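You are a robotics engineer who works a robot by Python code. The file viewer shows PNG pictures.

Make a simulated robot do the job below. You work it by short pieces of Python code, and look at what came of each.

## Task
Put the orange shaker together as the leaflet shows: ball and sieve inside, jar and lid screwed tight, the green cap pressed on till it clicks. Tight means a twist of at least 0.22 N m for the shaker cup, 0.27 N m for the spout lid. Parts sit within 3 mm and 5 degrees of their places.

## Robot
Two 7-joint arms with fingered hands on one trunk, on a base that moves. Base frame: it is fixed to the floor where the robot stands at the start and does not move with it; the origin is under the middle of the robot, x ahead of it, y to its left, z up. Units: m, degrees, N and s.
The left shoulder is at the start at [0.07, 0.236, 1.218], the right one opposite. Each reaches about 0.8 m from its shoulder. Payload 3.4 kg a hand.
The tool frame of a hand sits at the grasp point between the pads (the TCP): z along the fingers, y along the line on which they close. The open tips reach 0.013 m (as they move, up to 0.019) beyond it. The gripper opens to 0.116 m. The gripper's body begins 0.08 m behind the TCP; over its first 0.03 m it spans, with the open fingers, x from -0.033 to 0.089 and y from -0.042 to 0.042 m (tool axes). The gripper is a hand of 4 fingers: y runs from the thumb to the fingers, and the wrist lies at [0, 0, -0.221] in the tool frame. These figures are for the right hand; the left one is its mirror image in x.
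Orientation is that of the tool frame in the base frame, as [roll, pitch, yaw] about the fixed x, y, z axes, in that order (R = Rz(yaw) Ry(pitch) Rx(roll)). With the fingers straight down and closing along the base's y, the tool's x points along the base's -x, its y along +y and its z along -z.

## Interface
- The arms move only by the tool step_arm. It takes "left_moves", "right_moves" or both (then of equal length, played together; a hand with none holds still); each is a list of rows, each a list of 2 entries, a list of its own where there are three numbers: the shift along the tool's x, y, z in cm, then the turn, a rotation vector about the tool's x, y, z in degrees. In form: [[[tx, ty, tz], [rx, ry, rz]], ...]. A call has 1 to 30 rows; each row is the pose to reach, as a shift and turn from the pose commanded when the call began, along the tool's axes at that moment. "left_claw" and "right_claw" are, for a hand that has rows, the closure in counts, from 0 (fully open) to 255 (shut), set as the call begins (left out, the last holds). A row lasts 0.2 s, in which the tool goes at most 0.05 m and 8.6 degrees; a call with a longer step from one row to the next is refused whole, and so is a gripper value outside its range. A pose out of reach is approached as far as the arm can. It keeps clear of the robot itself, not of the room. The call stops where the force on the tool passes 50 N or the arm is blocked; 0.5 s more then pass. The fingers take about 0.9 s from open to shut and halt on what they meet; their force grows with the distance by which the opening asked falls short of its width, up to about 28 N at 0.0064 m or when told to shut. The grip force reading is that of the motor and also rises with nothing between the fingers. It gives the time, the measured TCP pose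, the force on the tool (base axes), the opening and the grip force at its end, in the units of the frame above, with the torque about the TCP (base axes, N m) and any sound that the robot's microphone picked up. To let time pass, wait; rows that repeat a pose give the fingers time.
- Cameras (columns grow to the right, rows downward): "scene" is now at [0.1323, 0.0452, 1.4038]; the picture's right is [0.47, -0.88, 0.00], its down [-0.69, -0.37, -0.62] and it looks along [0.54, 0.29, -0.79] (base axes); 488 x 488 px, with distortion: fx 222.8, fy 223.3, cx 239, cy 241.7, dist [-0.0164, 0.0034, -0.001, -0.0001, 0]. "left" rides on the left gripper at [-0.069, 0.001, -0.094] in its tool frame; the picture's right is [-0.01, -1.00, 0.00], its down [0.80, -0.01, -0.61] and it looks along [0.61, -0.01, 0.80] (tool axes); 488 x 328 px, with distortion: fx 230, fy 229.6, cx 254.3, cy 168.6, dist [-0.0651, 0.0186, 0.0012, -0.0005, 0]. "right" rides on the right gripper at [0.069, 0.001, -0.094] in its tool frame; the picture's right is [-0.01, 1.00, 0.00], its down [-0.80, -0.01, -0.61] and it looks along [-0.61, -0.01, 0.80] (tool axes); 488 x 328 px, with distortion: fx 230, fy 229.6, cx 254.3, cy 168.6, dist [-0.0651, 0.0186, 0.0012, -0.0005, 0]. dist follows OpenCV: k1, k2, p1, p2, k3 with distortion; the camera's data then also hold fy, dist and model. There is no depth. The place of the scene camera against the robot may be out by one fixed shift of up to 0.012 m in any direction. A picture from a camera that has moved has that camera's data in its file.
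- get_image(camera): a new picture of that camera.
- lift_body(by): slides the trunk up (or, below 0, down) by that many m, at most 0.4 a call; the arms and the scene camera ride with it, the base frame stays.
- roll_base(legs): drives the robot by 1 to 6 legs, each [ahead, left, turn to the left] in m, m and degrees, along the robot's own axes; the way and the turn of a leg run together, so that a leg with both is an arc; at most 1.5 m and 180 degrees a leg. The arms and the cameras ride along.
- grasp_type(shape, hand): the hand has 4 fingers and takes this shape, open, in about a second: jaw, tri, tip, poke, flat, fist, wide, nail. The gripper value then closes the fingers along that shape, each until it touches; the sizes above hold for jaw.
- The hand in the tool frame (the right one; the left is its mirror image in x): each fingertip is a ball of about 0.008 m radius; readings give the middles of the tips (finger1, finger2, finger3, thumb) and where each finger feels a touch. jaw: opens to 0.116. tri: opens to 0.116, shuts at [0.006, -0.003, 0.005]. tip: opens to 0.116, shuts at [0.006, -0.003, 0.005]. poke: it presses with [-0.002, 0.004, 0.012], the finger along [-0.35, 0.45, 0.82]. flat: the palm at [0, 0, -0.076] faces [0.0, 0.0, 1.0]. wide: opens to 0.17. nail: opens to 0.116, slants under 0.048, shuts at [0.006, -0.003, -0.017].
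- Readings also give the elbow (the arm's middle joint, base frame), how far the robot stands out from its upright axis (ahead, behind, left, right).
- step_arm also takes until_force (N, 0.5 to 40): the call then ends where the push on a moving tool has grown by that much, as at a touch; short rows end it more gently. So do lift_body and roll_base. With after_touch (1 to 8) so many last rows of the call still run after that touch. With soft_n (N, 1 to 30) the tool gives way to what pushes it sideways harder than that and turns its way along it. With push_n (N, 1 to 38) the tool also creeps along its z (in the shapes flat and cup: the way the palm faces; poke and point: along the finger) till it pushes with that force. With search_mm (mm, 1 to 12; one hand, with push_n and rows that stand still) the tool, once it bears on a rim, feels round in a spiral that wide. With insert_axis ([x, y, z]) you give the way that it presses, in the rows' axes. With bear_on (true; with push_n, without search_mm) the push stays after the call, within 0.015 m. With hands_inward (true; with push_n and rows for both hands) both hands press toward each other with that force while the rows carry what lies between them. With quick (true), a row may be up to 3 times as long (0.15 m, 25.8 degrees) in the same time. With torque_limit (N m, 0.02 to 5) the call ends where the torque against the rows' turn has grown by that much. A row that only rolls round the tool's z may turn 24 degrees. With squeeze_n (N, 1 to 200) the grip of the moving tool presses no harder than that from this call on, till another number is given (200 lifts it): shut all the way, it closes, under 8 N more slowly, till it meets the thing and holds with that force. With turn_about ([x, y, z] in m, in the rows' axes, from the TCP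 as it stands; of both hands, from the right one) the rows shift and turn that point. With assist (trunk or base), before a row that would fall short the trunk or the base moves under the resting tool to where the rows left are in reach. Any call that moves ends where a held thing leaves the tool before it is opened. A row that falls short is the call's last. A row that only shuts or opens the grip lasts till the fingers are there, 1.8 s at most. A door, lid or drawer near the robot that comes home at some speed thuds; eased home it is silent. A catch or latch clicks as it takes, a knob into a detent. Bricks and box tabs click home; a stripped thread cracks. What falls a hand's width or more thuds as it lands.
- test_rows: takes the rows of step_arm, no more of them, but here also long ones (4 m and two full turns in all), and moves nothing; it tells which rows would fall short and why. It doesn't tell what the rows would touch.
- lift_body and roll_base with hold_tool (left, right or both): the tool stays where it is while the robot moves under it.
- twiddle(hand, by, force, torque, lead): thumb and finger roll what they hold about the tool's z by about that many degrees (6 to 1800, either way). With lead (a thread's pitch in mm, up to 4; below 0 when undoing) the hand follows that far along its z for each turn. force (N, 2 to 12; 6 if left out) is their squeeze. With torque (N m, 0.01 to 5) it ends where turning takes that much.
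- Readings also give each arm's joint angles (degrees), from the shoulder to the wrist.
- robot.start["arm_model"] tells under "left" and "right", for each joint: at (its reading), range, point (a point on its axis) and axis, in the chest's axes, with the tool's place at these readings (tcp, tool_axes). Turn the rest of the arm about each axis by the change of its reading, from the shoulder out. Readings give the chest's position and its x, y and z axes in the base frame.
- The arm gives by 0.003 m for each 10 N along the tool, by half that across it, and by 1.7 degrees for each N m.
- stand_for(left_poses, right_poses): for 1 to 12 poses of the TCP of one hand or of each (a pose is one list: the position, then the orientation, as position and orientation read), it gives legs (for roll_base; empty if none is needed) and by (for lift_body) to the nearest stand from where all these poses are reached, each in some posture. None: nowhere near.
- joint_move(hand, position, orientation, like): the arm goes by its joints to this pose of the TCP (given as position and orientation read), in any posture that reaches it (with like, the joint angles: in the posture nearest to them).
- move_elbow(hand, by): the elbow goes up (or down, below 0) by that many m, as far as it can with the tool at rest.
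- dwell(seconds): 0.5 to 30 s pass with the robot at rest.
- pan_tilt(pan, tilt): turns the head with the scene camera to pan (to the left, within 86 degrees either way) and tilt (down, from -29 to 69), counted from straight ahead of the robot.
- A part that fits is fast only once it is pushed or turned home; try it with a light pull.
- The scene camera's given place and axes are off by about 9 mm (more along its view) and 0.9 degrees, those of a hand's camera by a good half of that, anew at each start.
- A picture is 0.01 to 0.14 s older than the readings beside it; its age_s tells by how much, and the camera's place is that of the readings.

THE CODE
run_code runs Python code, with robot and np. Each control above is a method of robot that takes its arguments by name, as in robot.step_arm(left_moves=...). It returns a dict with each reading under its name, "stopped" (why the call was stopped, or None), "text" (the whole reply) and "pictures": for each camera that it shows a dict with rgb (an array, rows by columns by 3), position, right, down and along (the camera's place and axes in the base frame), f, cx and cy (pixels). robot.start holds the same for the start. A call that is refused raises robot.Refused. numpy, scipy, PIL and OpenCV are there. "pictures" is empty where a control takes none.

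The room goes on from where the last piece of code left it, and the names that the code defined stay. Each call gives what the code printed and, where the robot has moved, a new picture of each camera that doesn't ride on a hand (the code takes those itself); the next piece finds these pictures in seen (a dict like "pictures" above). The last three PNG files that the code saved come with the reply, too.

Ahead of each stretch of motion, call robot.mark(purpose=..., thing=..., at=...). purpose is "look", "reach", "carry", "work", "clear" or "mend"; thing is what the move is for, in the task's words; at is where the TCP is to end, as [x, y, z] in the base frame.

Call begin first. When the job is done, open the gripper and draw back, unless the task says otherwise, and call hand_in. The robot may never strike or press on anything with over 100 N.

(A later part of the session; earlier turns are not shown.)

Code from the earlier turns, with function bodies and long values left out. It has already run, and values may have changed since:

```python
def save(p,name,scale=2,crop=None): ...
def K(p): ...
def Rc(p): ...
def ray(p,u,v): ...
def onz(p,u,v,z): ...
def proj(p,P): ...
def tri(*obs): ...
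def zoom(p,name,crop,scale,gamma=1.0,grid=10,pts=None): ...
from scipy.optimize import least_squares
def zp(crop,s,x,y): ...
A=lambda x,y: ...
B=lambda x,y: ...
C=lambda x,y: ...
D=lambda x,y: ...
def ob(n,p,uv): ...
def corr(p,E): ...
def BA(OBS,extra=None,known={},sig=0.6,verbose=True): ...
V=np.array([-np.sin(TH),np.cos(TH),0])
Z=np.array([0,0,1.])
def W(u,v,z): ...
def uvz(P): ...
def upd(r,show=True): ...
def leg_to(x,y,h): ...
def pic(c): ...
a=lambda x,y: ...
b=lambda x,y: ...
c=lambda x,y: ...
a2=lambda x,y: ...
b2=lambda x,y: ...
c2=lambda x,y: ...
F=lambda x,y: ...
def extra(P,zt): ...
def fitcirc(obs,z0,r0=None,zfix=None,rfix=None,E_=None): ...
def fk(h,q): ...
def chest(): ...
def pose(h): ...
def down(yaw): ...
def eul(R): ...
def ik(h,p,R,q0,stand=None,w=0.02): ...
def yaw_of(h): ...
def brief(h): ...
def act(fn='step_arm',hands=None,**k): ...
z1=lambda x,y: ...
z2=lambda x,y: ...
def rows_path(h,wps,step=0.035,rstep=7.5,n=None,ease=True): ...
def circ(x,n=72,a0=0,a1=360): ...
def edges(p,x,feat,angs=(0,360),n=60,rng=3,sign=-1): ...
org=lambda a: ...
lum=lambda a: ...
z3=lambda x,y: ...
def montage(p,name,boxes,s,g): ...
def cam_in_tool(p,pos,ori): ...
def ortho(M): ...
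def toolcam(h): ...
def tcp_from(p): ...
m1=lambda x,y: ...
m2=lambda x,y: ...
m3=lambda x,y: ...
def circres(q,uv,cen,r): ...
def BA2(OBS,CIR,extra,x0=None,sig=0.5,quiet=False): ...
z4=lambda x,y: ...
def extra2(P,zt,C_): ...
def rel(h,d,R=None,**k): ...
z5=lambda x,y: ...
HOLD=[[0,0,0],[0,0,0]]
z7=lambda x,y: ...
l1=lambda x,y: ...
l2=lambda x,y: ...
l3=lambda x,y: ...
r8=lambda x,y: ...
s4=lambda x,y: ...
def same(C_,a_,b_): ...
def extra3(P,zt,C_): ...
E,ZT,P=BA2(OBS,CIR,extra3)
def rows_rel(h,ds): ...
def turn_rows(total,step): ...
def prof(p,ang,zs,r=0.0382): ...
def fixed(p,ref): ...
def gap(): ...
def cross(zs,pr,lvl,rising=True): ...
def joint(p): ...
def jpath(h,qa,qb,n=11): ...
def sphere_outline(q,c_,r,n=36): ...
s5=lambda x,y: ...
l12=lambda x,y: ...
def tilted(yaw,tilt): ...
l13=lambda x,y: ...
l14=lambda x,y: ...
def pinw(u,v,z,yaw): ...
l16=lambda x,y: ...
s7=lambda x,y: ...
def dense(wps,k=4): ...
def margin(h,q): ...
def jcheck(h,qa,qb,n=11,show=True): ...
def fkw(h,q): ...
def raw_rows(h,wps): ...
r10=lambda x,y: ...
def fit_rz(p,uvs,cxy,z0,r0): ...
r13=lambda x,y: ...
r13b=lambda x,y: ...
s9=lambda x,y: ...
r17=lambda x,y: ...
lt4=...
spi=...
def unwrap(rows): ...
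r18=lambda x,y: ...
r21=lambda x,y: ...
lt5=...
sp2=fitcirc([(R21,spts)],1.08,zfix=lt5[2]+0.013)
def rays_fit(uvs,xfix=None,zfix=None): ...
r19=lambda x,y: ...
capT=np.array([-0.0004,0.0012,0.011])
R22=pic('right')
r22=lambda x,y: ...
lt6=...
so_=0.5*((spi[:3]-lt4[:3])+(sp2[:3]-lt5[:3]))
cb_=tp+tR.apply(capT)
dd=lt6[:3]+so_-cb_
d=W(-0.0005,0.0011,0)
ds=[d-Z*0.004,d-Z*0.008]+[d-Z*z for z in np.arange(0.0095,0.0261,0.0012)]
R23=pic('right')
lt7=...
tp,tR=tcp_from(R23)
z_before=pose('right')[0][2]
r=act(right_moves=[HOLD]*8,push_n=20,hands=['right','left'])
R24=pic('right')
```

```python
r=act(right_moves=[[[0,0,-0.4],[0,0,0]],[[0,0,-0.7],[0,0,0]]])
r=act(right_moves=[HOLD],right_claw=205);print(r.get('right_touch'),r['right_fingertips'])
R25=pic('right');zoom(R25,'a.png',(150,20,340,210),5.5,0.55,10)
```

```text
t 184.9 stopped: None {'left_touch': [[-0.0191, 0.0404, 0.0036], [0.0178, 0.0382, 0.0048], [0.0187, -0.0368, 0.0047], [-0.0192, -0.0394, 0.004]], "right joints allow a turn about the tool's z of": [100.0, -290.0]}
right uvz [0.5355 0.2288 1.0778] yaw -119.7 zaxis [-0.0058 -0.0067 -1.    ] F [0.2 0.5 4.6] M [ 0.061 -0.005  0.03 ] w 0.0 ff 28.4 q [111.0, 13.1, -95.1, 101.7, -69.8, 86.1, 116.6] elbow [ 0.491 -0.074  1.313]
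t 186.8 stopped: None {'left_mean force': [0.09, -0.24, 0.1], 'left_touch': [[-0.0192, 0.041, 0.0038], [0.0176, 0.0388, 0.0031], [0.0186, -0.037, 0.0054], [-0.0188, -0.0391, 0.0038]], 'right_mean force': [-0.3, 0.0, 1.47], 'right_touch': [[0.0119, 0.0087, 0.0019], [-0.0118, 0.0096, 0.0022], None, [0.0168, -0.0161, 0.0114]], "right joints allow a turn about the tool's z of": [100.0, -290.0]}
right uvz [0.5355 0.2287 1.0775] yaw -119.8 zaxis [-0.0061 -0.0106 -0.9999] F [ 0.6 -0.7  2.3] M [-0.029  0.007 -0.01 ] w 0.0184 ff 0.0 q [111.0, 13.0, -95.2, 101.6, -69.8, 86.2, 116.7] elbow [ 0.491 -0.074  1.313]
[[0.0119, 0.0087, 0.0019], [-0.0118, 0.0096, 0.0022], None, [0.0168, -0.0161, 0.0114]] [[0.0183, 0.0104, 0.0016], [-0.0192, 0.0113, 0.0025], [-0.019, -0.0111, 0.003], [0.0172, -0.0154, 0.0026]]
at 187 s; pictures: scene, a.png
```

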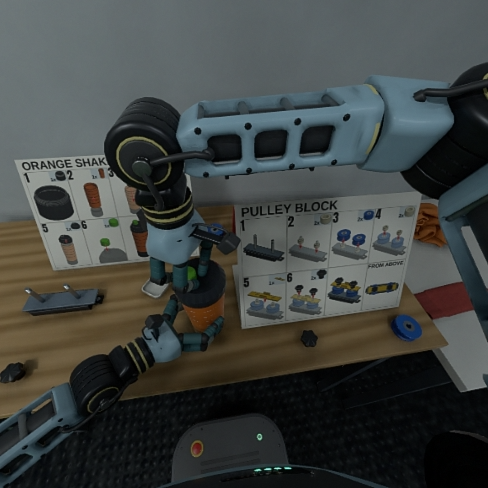

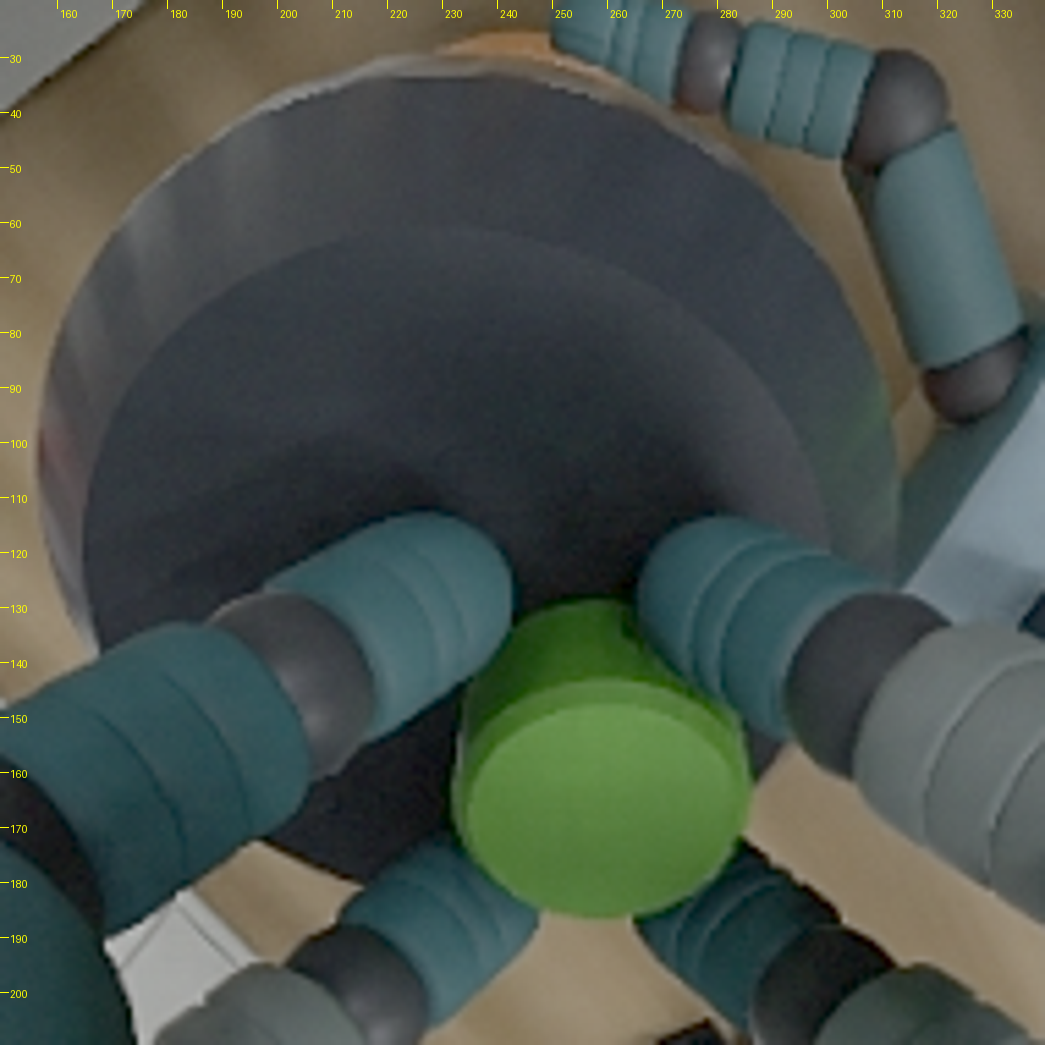

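```python
r=act(right_moves=[[[0,0,-0.15],[0,0,0]]]*4,right_claw=180);print(r.get('right_touch'),r['right_fingertips'])
if not r.get('right_touch') or all(t is None for t in r['right_touch']):
    r=act(right_moves=[[[0,0,-0.8],[0,0,0]],[[0,0,-1.8],[0,0,0]],[[-0.6,0.04,-2.6],[0,0,0]],[[-1.4,0.09,-2.9],[0,0,0]],[[-1.93,0.12,-2.9],[0,0,0]]])
    R26=pic('right');zoom(R26,'a.png',(150,10,340,200),5.5,0.55,10)
    S15=pic('scene');zoom(S15,'b.png',(150,230,235,315),11,0.6,10)
```

```text
t 188.4 stopped: None {'left_mean force': [1.39, -0.1, 0.84], 'left_touch': [[-0.0197, 0.0409, 0.0047], [0.0179, 0.039, 0.0038], [0.0178, -0.0371, 0.0048], [-0.0192, -0.038, 0.0047]], 'right_mean force': [-1.17, 0.1, 2.49], 'right_touch': [None, None, [-0.0202, -0.0237, 0.0132], [0.0169, -0.0264, 0.0143]], "right joints allow a turn about the tool's z of": [100.0, -290.0]}
right uvz [0.5376 0.2279 1.0781] yaw -119.9 zaxis [-0.0067 -0.0082 -0.9999] F [-1.5  1.1  2.6] M [ 0.024 -0.068 -0.02 ] w 0.0342 ff 0.0 q [111.1, 13.0, -95.1, 101.6, -69.7, 86.2, 116.7] elbow [ 0.491 -0.074  1.313]
[None, None, [-0.0202, -0.0237, 0.0132], [0.0169, -0.0264, 0.0143]] [[0.0192, 0.0264, 0.0048], [-0.019, 0.0261, 0.005], [-0.0194, -0.0217, 0.0044], [0.0177, -0.0249, 0.0049]]
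at 188 s; pictures: scene
```

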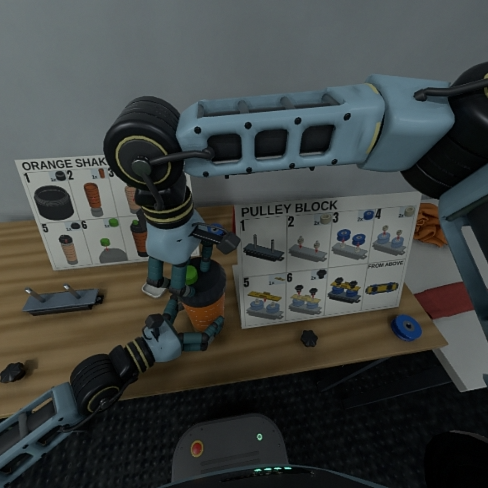

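```python
r=act(right_moves=[[[0,0,-0.8],[0,0,0]],[[0,0,-1.8],[0,0,0]],[[-0.6,0.04,-2.7],[0,0,0]],[[-1.4,0.09,-3.0],[0,0,0]],[[-1.93,0.12,-3.0],[0,0,0]]])
R26=pic('right');zoom(R26,'a.png',(150,10,340,200),5.5,0.55,10)
S15=pic('scene');zoom(S15,'b.png',(150,230,235,315),11,0.6,10)
```

```text
t 190.1 stopped: None {'left_touch': [[-0.0186, 0.041, 0.0044], [0.0185, 0.039, 0.0041], [0.0182, -0.0368, 0.0048], [-0.0191, -0.0384, 0.0041]], "right joints allow a turn about the tool's z of": [100.0, -290.0]}
right uvz [0.5442 0.2455 1.1067] yaw -120.0 zaxis [-0.0115 -0.0095 -0.9999] F [-0.  -0.2  0.2] M [0.   0.   0.01] w 0.0342 ff 0.1 q [112.9, 9.0, -92.7, 94.5, -67.0, 89.8, 114.5] elbow [ 0.492 -0.054  1.322]
at 190 s; pictures: scene, a.png, b.png
```

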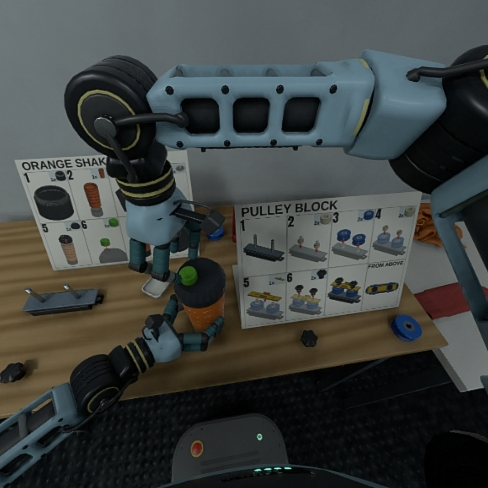

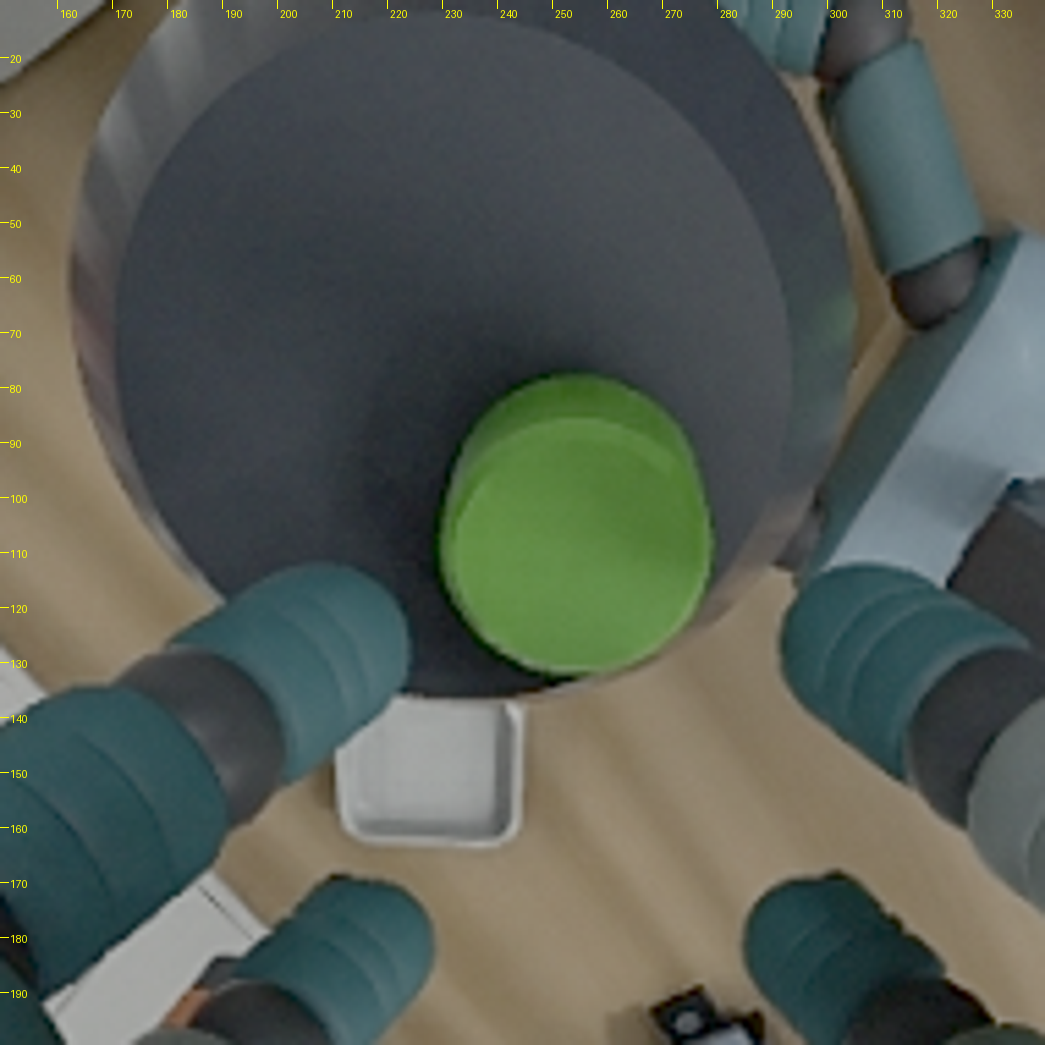

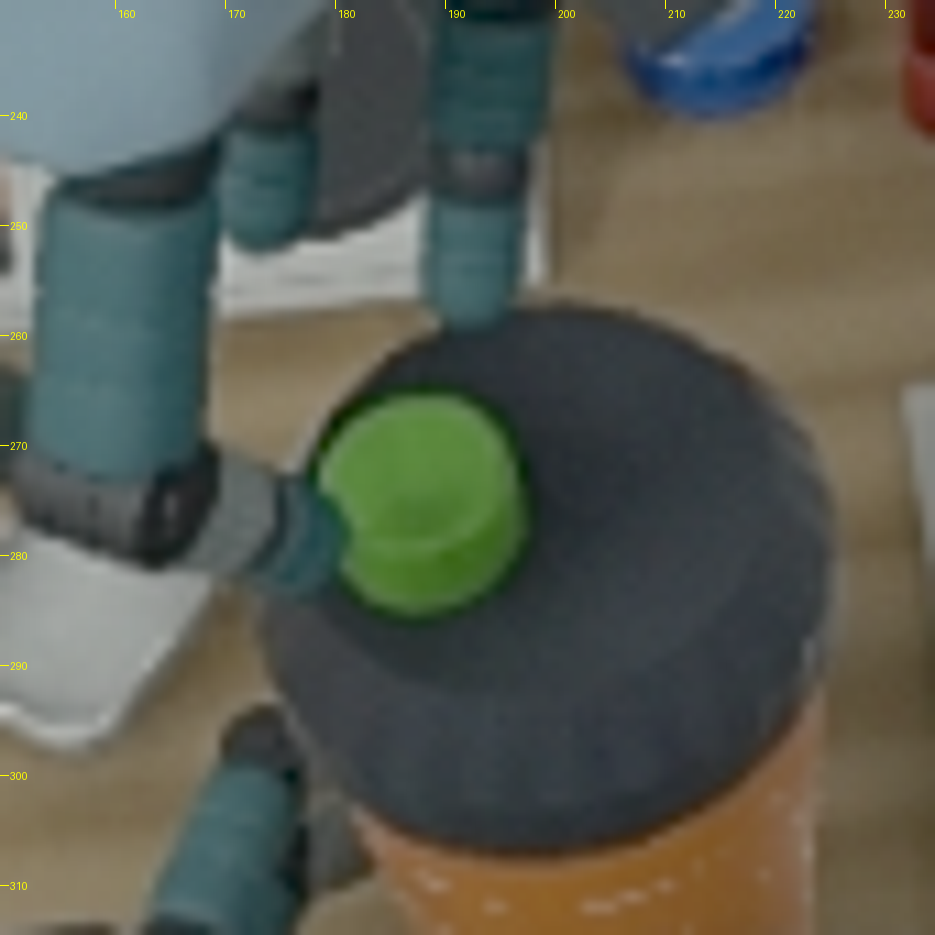

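```python
r26=lambda x,y:zp((150,10),5.5,x,y)
def capstate(p,lidpts,cappts):
    l=fitcirc([(p,lidpts)],1.067,rfix=0.0381);q=corr(p,E);cxy=l[:2]+so_[:2]
    c_=fitcirc([(p,cappts)],1.084,rfix=0.0139)
    s=least_squares(lambda x:[circres(q,uv,np.array([*cxy,x[0]]),x[1]) for uv in cappts],[1.084,.014],x_scale=.01)
    tp,tR=tcp_from(p);print('cap top over lid (on spout axis)',(s.x[0]-l[2]).round(4),'r',s.x[1].round(4),'rms',np.sqrt(np.mean(s.fun**2)).round(2),'| free',uvz(c_[:3]-l[:3]),'| in tool',tR.inv().apply(np.array([*cxy,s.x[0]])-tp),tR.inv().apply(c_[:3]-tp))
    return tR.inv().apply(0.5*(np.array([*cxy,s.x[0]])+c_[:3])-tp)
ct=capstate(R26,[r26(*q_) for q_ in[(115,320),(135,200),(205,105),(320,35),(440,14),(560,35),(680,105),(765,220),(792,360),(765,500),(140,470),(210,592),(420,697),(500,696)]],[r26(*q_) for q_ in[(440,545),(455,610),(505,660),(575,677),(645,660),(698,608),(713,540),(690,470),(640,430),(575,417),(505,432),(460,478)]])
```

```text
c [0.4761 0.3382 1.0686] uvz [0.5445 0.2111 1.0686] r 0.0381 rms px 0.52 sd [0.0001 0.0001 0.0004 9.    ]
c [0.4651 0.3495 1.0929] uvz [0.5366 0.2248 1.0929] r 0.0139 rms px 0.21 sd [0.0001 0.0003 0.0008 9.    ]
cap top over lid (on spout axis) 0.0151 r 0.015 rms 0.69 | free [-0.0079  0.0137  0.0243] | in tool [ 0.0182 -0.0006  0.027 ] [ 0.0221 -0.0012  0.0179]
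at 190 s; pictures: none, as the robot has not moved
```

```python
r=act(right_moves=[[[0,-0.08,0.2],[0,0,0]]]*4,right_claw=255,squeeze_n=10)
z_before=pose('right')[0][2]
r=act(right_moves=[[[0,0,float(z)],[0,0,0]] for z in np.arange(0.3,1.7,0.15)],until_force=3);print(r['right_fingertips'],r.get('right_touch'),'down',z_before-pose('right')[0][2])
z_before=pose('right')[0][2]
if not r.get('heard'):
    r=act(right_moves=[HOLD]*8,push_n=25,hands=['right','left'])
print('down',z_before-pose('right')[0][2],r.get('right_touch'),r['right_fingertips'],r.get('heard'))
R27=pic('right');zoom(R27,'a.png',(150,10,340,200),5.5,0.55,10)
```

```text
t 191.6 stopped: None {'left_mean force': [0.29, -0.32, 0.55], 'left_touch': [[-0.0184, 0.0408, 0.004], [0.0186, 0.0389, 0.0041], [0.0188, -0.037, 0.0046], [-0.0188, -0.0396, 0.0036]], 'right_mean force': [0.09, 0.01, -0.09], "right joints allow a turn about the tool's z of": [100.0, -290.0]}
right uvz [0.5461 0.2438 1.1053] yaw -120.0 zaxis [-0.0115 -0.0095 -0.9999] F [-0.4  0.   0.4] M [-0.019  0.046  0.   ] w 0.0 ff 3.1 q [112.7, 9.2, -92.9, 94.7, -67.2, 89.7, 114.5] elbow [ 0.493 -0.054  1.323]
t 193.7 stopped: stopped in row 8 (right hand): the force on the tool changed by as much as was asked; the commanded pose now lies on the row's line, as far along as the tool got {'left_touch': [[-0.0192, 0.0406, 0.0043], [0.018, 0.0391, 0.0045], [0.0179, -0.0374, 0.0049], [-0.02, -0.0385, 0.004]], "right joints allow a turn about the tool's z of": [100.0, -290.0], 'stopped in row 8 (right hand)': "the force on the tool changed by as much as was asked; the commanded pose now lies on the row's line, as far along as the tool got"}
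right uvz [0.5472 0.2455 1.0963] yaw -120.0 zaxis [-0.0115 -0.0095 -0.9999] F [-0.  -0.1  0.7] M [-0.019  0.005  0.02 ] w 0.0 ff 9.1 q [112.0, 9.0, -93.6, 94.8, -68.0, 88.9, 114.5] elbow [ 0.493 -0.052  1.316]
[[0.0201, 0.0071, 0.0038], [-0.0191, 0.0046, 0.0037], [-0.0186, -0.0057, 0.004], [0.0181, -0.0042, 0.0047]] None down 0.008999999999999897
t 196.0 stopped: None {'left_mean force': [1.8, -0.23, -0.07], 'left_touch': [[-0.0187, 0.0415, 0.0034], [0.0183, 0.0388, 0.0041], [0.0181, -0.0363, 0.0052], [-0.019, -0.0392, 0.0043]], 'right_mean force': [-0.92, 1.48, 20.54], 'right_touch': [[0.0177, 0.005, 0.0082], None, None, None], "right joints allow a turn about the tool's z of": [60.0, -290.0], 'heard': 'snap'}
right uvz [0.5455 0.2456 1.0941] yaw -119.9 zaxis [-0.0132 -0.0125 -0.9998] F [-0.2  1.3 24.5] M [-0.247  0.248 -0.04 ] w 0.0 ff 10.1 q [111.6, 8.8, -93.8, 94.5, -68.1, 88.8, 114.4] elbow [ 0.49  -0.052  1.317]
left uvz [0.5385 0.2141 0.9221] yaw 125.6 zaxis [ 0.5549 -0.8081 -0.1976] F [ 1.  -0.1  0.2] M [-0.032 -0.126  0.01 ] w 0.0699 ff 27.9 q [-9.0, 48.5, -41.9, 126.8, -139.5, 5.9, -104.0] elbow [0.228 0.625 1.02 ]
down 0.0021999999999999797 [[0.0177, 0.005, 0.0082], None, None, None] [[0.0201, 0.0071, 0.0038], [-0.0191, 0.0046, 0.0037], [-0.0186, -0.0057, 0.004], [0.0181, -0.0042, 0.0047]] snap
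at 196 s; pictures: scene, a.png
```

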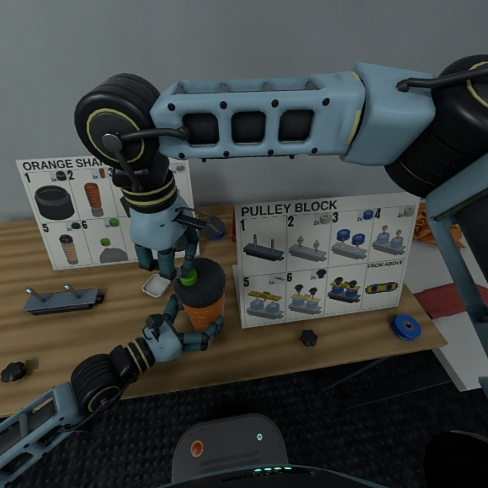

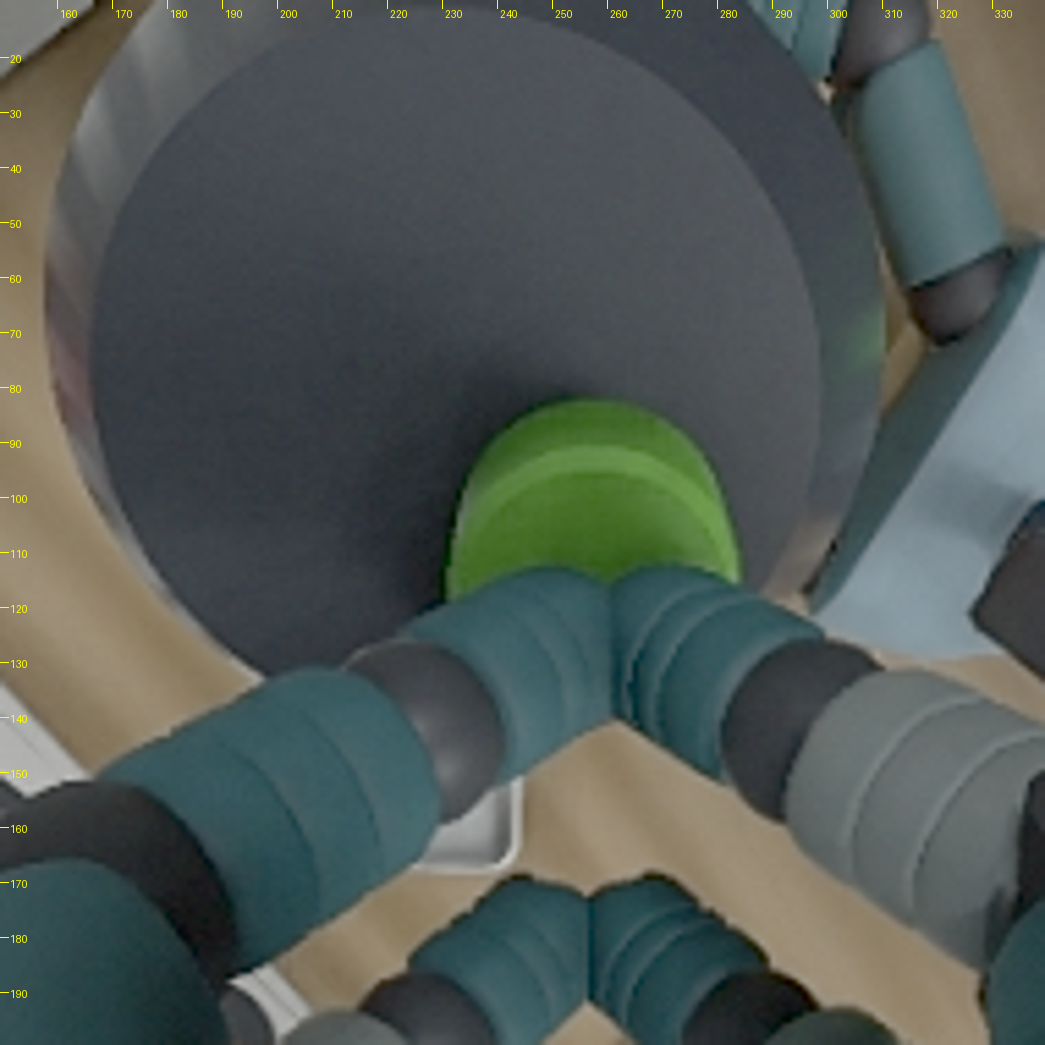

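```python
r=act(right_moves=[[[0,0,-0.5],[0,0,0]],[[0,0,-1.0],[0,0,0]],[[0,0,-1.2],[0,0,0]]])
r=act(right_moves=[HOLD],right_claw=160)
R28=pic('right');zoom(R28,'a.png',(150,10,340,200),5.5,0.55,10)
```

```text
t 197.3 stopped: None {'left_touch': [[-0.0191, 0.0413, 0.0043], [0.0176, 0.0392, 0.0047], [0.0179, -0.0372, 0.0053], [-0.0194, -0.0395, 0.0039]], "right joints allow a turn about the tool's z of": [100.0, -290.0]}
right uvz [0.5464 0.2455 1.0968] yaw -119.9 zaxis [-0.0085 -0.0112 -0.9999] F [ 0.1 -0.8  0.3] M [-0.007  0.012  0.   ] w 0.0 ff 10.1 q [112.0, 9.1, -93.5, 95.0, -68.0, 88.8, 114.6] elbow [ 0.493 -0.056  1.317]
t 198.8 stopped: None {'left_mean force': [0.14, -0.35, -0.18], 'left_touch': [[-0.0189, 0.0404, 0.0041], [0.0185, 0.0399, 0.0039], [0.018, -0.0372, 0.0047], [-0.0184, -0.0389, 0.0043]], 'right_mean force': [0.03, -0.1, 0.06], "right joints allow a turn about the tool's z of": [100.0, -290.0]}
right uvz [0.5464 0.2455 1.0966] yaw -119.9 zaxis [-0.0085 -0.0112 -0.9999] F [-0.3  0.1 -1.2] M [-0.014  0.024 -0.01 ] w 0.0425 ff 0.0 q [111.9, 9.1, -93.5, 95.0, -68.1, 88.8, 114.6] elbow [ 0.493 -0.056  1.317]
at 199 s; pictures: scene, a.png
```

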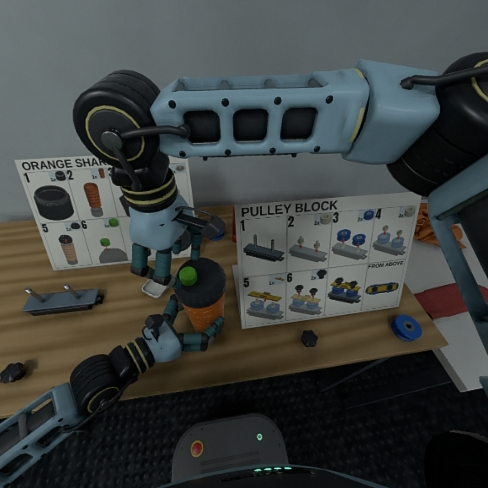

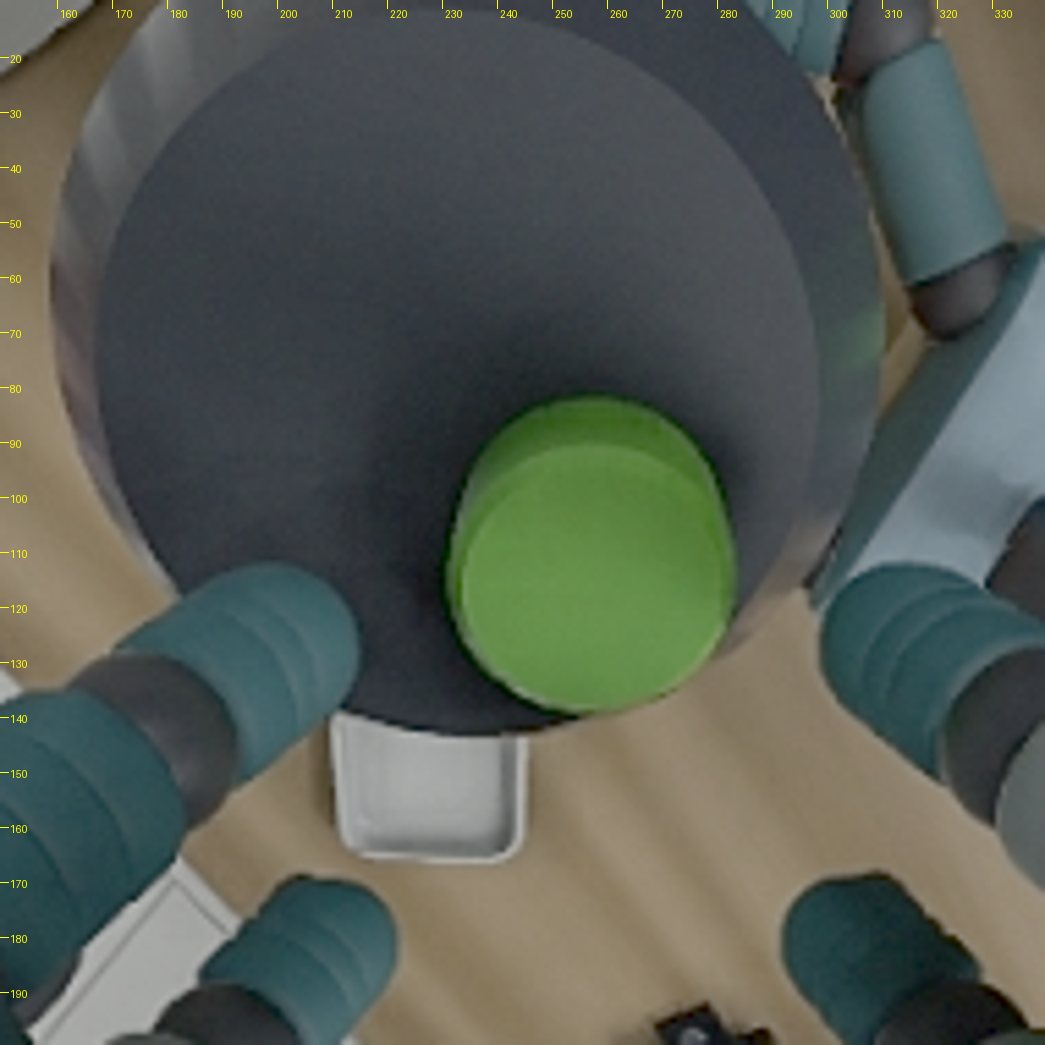

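```python
ct=capstate(R28,[r26(*q_) for q_ in[(95,340),(120,200),(200,90),(320,20),(580,28),(700,100),(790,230),(820,380),(795,520),(120,490),(178,592),(380,722),(480,736)]],[r26(*q_) for q_ in[(446,575),(463,645),(515,695),(590,715),(665,695),(720,640),(737,570),(712,497),(660,457),(590,443),(515,458),(468,505)]])
r=act(right_moves=[[[0,0,0.6],[0,0,0]],[[0,0,1.2],[0,0,0]],[[0,0,1.55],[0,0,0]]])
r=act(right_moves=[HOLD],right_claw=255,squeeze_n=8);print(r.get('right_touch'))
z_before=pose('right')[0][2]
r=act(right_moves=[[[0,0,-0.05],[0,0,0]],[[0,0,-0.1],[0,0,0]]]+[[[0,0,-0.14],[0,0,0]]]*4,hands=['right','left']);print(r.get('right_touch'),r.get('heard'),'rise',pose('right')[0][2]-z_before)
R29=pic('right');zoom(R29,'a.png',(150,10,340,200),5.5,0.55,10)
```

```text
c [0.4747 0.3365 1.0677] uvz [0.5427 0.2097 1.0677] r 0.0381 rms px 0.28 sd [0.0001 0.0001 0.0003 9.    ]
c [0.4639 0.3487 1.0898] uvz [0.5352 0.2242 1.0898] r 0.0139 rms px 0.22 sd [0.0001 0.0003 0.0007 9.    ]
cap top over lid (on spout axis) 0.0154 r 0.0147 rms 0.61 | free [-0.0075  0.0145  0.0221] | in tool [0.0196 0.0007 0.0159] [0.0226 0.0002 0.0093]
t 200.1 stopped: None {'left_touch': [[-0.0186, 0.0415, 0.0039], [0.0173, 0.0388, 0.0042], [0.0178, -0.0377, 0.0049], [-0.0189, -0.0394, 0.0033]], "right joints allow a turn about the tool's z of": [60.0, -290.0]}
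right uvz [0.5467 0.2438 1.0826] yaw -119.9 zaxis [-0.0085 -0.0112 -0.9999] F [-0.1 -0.3 -0.2] M [-0.007  0.012  0.01 ] w 0.0425 ff 0.0 q [110.8, 9.3, -94.7, 96.1, -69.3, 87.3, 115.1] elbow [ 0.495 -0.053  1.31 ]
t 201.6 stopped: None {'left_mean force': [-0.1, -0.24, 0.31], 'left_touch': [[-0.019, 0.0414, 0.0041], [0.0186, 0.0387, 0.0044], [0.0181, -0.0371, 0.0053], [-0.0187, -0.039, 0.0039]], 'right_mean force': [-0.29, -0.08, 0.03], 'right_touch': [[0.0207, 0.0152, 0.0041], None, None, None], "right joints allow a turn about the tool's z of": [60.0, -290.0]}
right uvz [0.5467 0.2439 1.0827] yaw -119.9 zaxis [-0.0085 -0.0112 -0.9999] F [-0.8  0.2  0.7] M [-0.005 -0.019 -0.01 ] w 0.0169 ff 0.1 q [110.8, 9.3, -94.7, 96.1, -69.3, 87.3, 115.1] elbow [ 0.495 -0.053  1.31 ]
[[0.0207, 0.0152, 0.0041], None, None, None]
t 203.5 stopped: None {'left_mean force': [0.23, -0.48, 1.52], 'left_touch': [[-0.0193, 0.041, 0.0039], [0.0179, 0.0387, 0.0043], [0.0186, -0.0371, 0.005], [-0.0188, -0.0392, 0.0046]], 'right_mean force': [0.1, -0.09, -0.16], 'right_touch': [[0.0191, 0.0154, 0.0043], None, None, [0.0179, -0.0146, 0.0044]], "right joints allow a turn about the tool's z of": [60.0, -290.0]}
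right uvz [0.5468 0.2439 1.0822] yaw -119.9 zaxis [-0.0091 -0.0089 -0.9999] F [ 0.7 -0.8 -0.8] M [ 0.048 -0.053  0.   ] w 0.0151 ff 8.5 q [110.8, 9.3, -94.7, 96.2, -69.4, 87.2, 115.2] elbow [ 0.495 -0.053  1.31 ]
left uvz [0.5391 0.2142 0.9224] yaw 126.3 zaxis [ 0.5578 -0.8065 -0.1959] F [ 0.1 -0.1  2. ] M [ 0.005 -0.063  0.   ] w 0.0699 ff 27.7 q [-9.5, 48.5, -41.5, 127.2, -139.6, 6.1, -103.9] elbow [0.229 0.628 1.021]
[[0.0191, 0.0154, 0.0043], None, None, [0.0179, -0.0146, 0.0044]] None rise -0.0004999999999999449
at 203 s; pictures: scene, a.png
```

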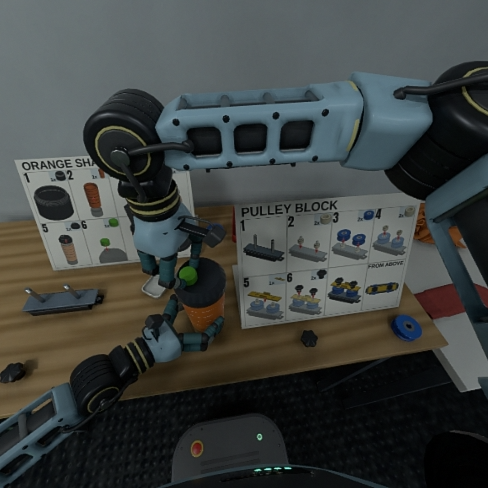

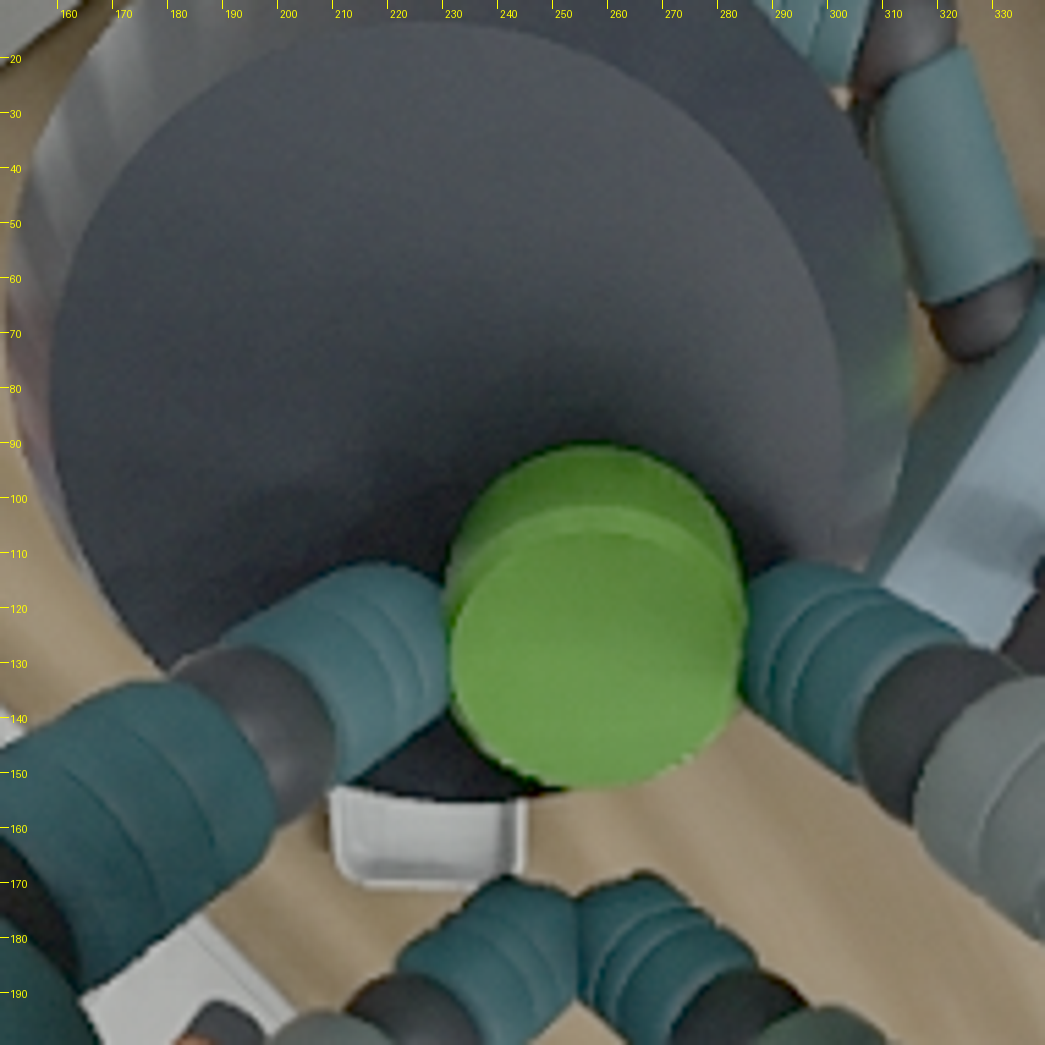

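```python
z_before=pose('right')[0][2]
r=act(right_moves=[[[0,0,-0.04*k],[0,0,0]] for k in range(1,9)],until_force=2.5,hands=['right','left']);print(r.get('right_touch'),r.get('heard'),'rise',pose('right')[0][2]-z_before)
R30=pic('right');zoom(R30,'a.png',(150,10,340,200),5.5,0.55,10)
```

```text
t 205.8 stopped: stopped in row 8 (right hand): the force on the tool changed by as much as was asked; the commanded pose now lies on the row's line, as far along as the tool got {'left_touch': [[-0.0186, 0.0415, 0.0041], [0.0182, 0.039, 0.0042], [0.0181, -0.0371, 0.0058], [-0.0187, -0.0388, 0.0034]], 'right_touch': [[0.0187, 0.0152, 0.0042], None, None, [0.0186, -0.0144, 0.005]], "right joints allow a turn about the tool's z of": [60.0, -290.0], 'stopped in row 8 (right hand)': "the force on the tool changed by as much as was asked; the commanded pose now lies on the row's line, as far along as the tool got"}
right uvz [0.5468 0.2463 1.0829] yaw -119.9 zaxis [-0.0091 -0.0089 -0.9999] F [ 0.1 -1.1 -1.3] M [ 0.005 -0.022 -0.01 ] w 0.0151 ff 7.8 q [110.8, 9.2, -94.6, 95.9, -69.3, 87.3, 115.0] elbow [ 0.495 -0.053  1.31 ]
left uvz [0.539  0.2145 0.9226] yaw 127.0 zaxis [ 0.5576 -0.8067 -0.1958] F [0.4 0.4 2.1] M [ 0.007 -0.012  0.03 ] w 0.0698 ff 27.9 q [-9.5, 48.6, -41.5, 127.3, -139.5, 6.1, -103.8] elbow [0.23  0.628 1.02 ]
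[[0.0187, 0.0152, 0.0042], None, None, [0.0186, -0.0144, 0.005]] None rise 0.0006999999999999229
at 206 s; pictures: scene, a.png
```

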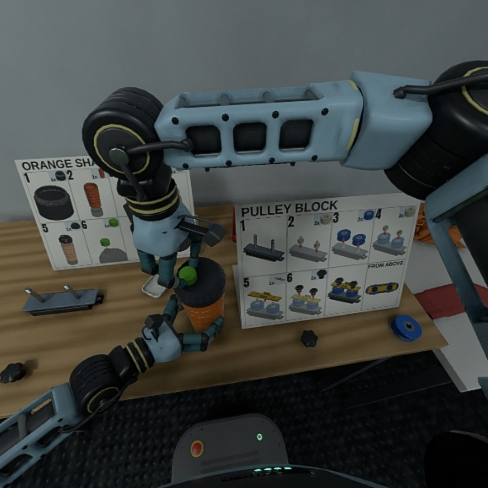

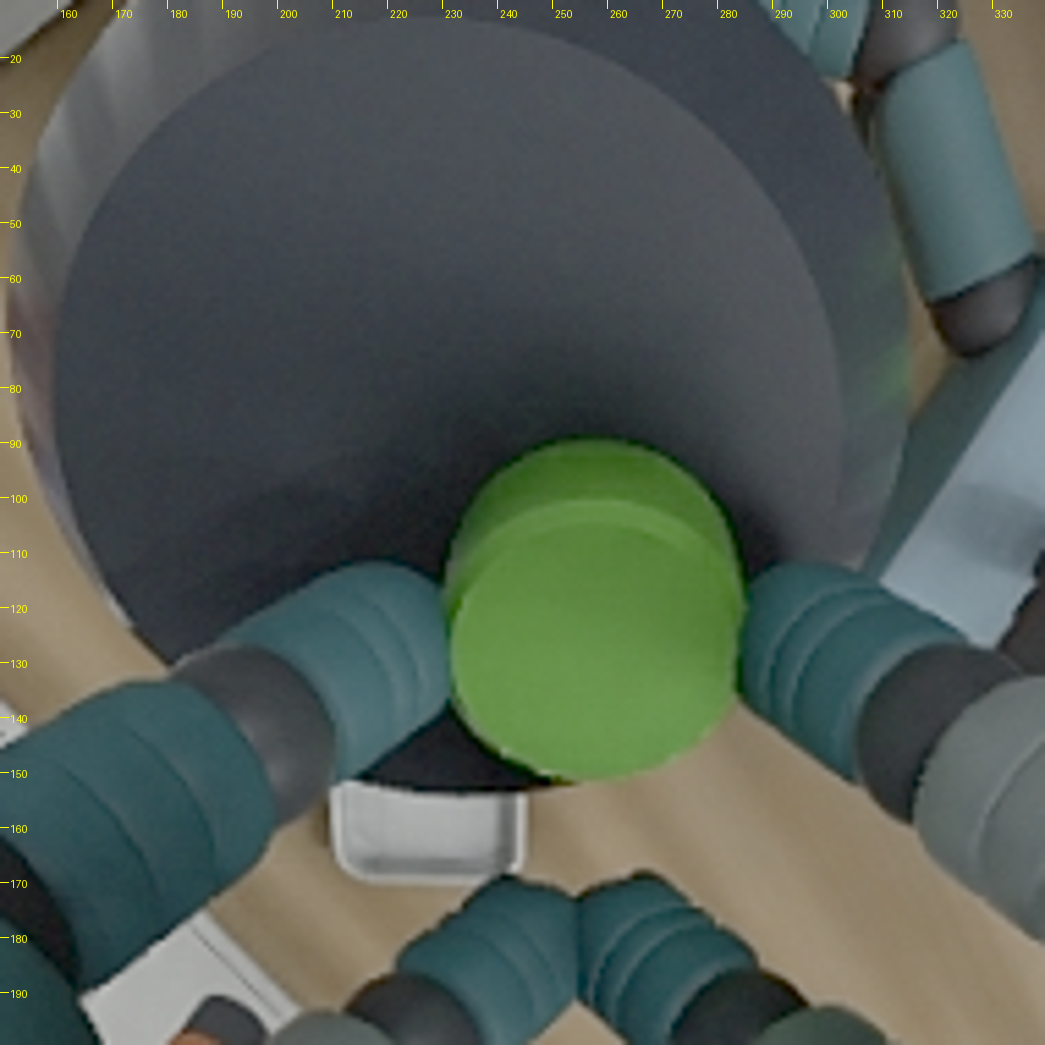

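```python
robot.mark(purpose='clear',thing='orange shaker',at=W(0.46,0.02,1.17).tolist())
r=act(right_moves=[HOLD],right_claw=150,squeeze_n=200)
pr=uvz(pose('right')[0])
rr=rows_path('right',[(W(pr[0],pr[1],1.125),None),(W(0.52,0.16,1.17),None),(W(0.47,0.02,1.17),None)],step=0.03)
print(robot.test_rows(right_moves=rr)['text'])
r=act(right_moves=rr,left_moves=[HOLD]*len(rr),right_claw=60,left_claw=255)
r=act(left_moves=[HOLD],left_claw=0);print(r.get('left_touch'))
pl,Rl=pose('left')
rl=rows_path('left',[(pl-Rl.apply([0,0,0.07]),None),(pl-Rl.apply([0,0,0.14])+Z*0.01+V*0.01,None)],step=0.025)
t=robot.test_rows(left_moves=rl);print(t['text'])
if 'every row' in t['text']: act(left_moves=rl)
S16=pic('scene');L23=pic('left');R31=pic('right')
zoom(S16,'a.png',(0,140,488,420),2.6,0.7,50);zoom(L23,'b.png',(0,0,488,328),2.5,0.7,50);zoom(R31,'c.png',(0,0,488,328),2.5,0.6,50)
```

```text
t 207.5 stopped: None {'left_mean force': [-0.5, 0.44, 1.3], 'left_touch': [[-0.0191, 0.0401, 0.0038], [0.0183, 0.0386, 0.0042], [0.0181, -0.037, 0.0049], [-0.0186, -0.0384, 0.0039]], 'right_mean force': [0.03, -0.01, -0.84], "right joints allow a turn about the tool's z of": [60.0, -290.0]}
right uvz [0.5467 0.2464 1.0833] yaw -119.9 zaxis [-0.0085 -0.0112 -0.9999] F [ 0.1  0.6 -0.4] M [-0.005  0.022  0.   ] w 0.0474 ff 0.0 q [110.9, 9.0, -94.6, 95.7, -69.2, 87.5, 115.0] elbow [ 0.495 -0.054  1.308]
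every row is in reach
right fingertips at the last pose, as now bent (base frame): [[0.415, 0.123, 1.165], [0.426, 0.16, 1.164], [0.486, 0.143, 1.164], [0.477, 0.107, 1.165]]
t 211.2 stopped: None {'left_touch': [[-0.0185, 0.0414, 0.0045], [0.0173, 0.0389, 0.004], [0.0176, -0.0367, 0.0049], [-0.0187, -0.0387, 0.0035]], "left joints allow a turn about the tool's z of": [90.0, -280.0], "right joints allow a turn about the tool's z of": [70.0, -280.0]}
left uvz [0.5394 0.2122 0.9235] yaw 126.2 zaxis [ 0.5564 -0.8075 -0.1959] F [-0.1 -0.5  0. ] M [ 0.01  -0.044 -0.03 ] w 0.0699 ff 28.3 q [-9.2, 48.6, -41.7, 127.1, -139.4, 6.0, -103.9] elbow [0.226 0.628 1.018]
right uvz [0.4719 0.0171 1.1706] yaw -119.9 zaxis [-0.01   -0.0104 -0.9999] F [ 0.5 -0.5  0.2] M [ 0.019 -0.046  0.03 ] w 0.0896 ff 0.1 q [118.6, 58.4, -81.2, 129.8, -56.1, 105.2, 106.8] elbow [ 0.382 -0.258  1.301]
t 212.3 stopped: None {'left_mean force': [0.08, 0.3, 0.1], 'right_mean force': [-0.23, -0.13, -0.01], "left joints allow a turn about the tool's z of": [90.0, -280.0]}
left uvz [0.5395 0.2124 0.9238] yaw 126.6 zaxis [ 0.559  -0.8053 -0.1976] F [ 0.1 -0.4  0.5] M [0.02  0.036 0.   ] w 0.1159 ff 0.1 q [-9.3, 48.6, -41.5, 127.2, -139.5, 6.2, -103.8] elbow [0.226 0.628 1.018]
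None
every row is in reach
left fingertips at the last pose, as now bent (base frame): [[0.415, 0.484, 0.977], [0.409, 0.488, 0.94], [0.322, 0.389, 0.941], [0.327, 0.385, 0.978]]
t 214.8 stopped: None {"left joints allow a turn about the tool's z of": [60.0, -290.0]}
left uvz [0.4623 0.3367 0.9615] yaw 126.6 zaxis [ 0.5563 -0.8076 -0.1958] F [0.8 0.4 0.2] M [0.012 0.007 0.01 ] w 0.116 ff 0.0 q [-32.2, 101.4, -35.5, 141.1, -113.2, -38.3, -114.7] elbow [0.28  0.702 1.238]
at 215 s; pictures: scene, a.png, b.png, c.png
```

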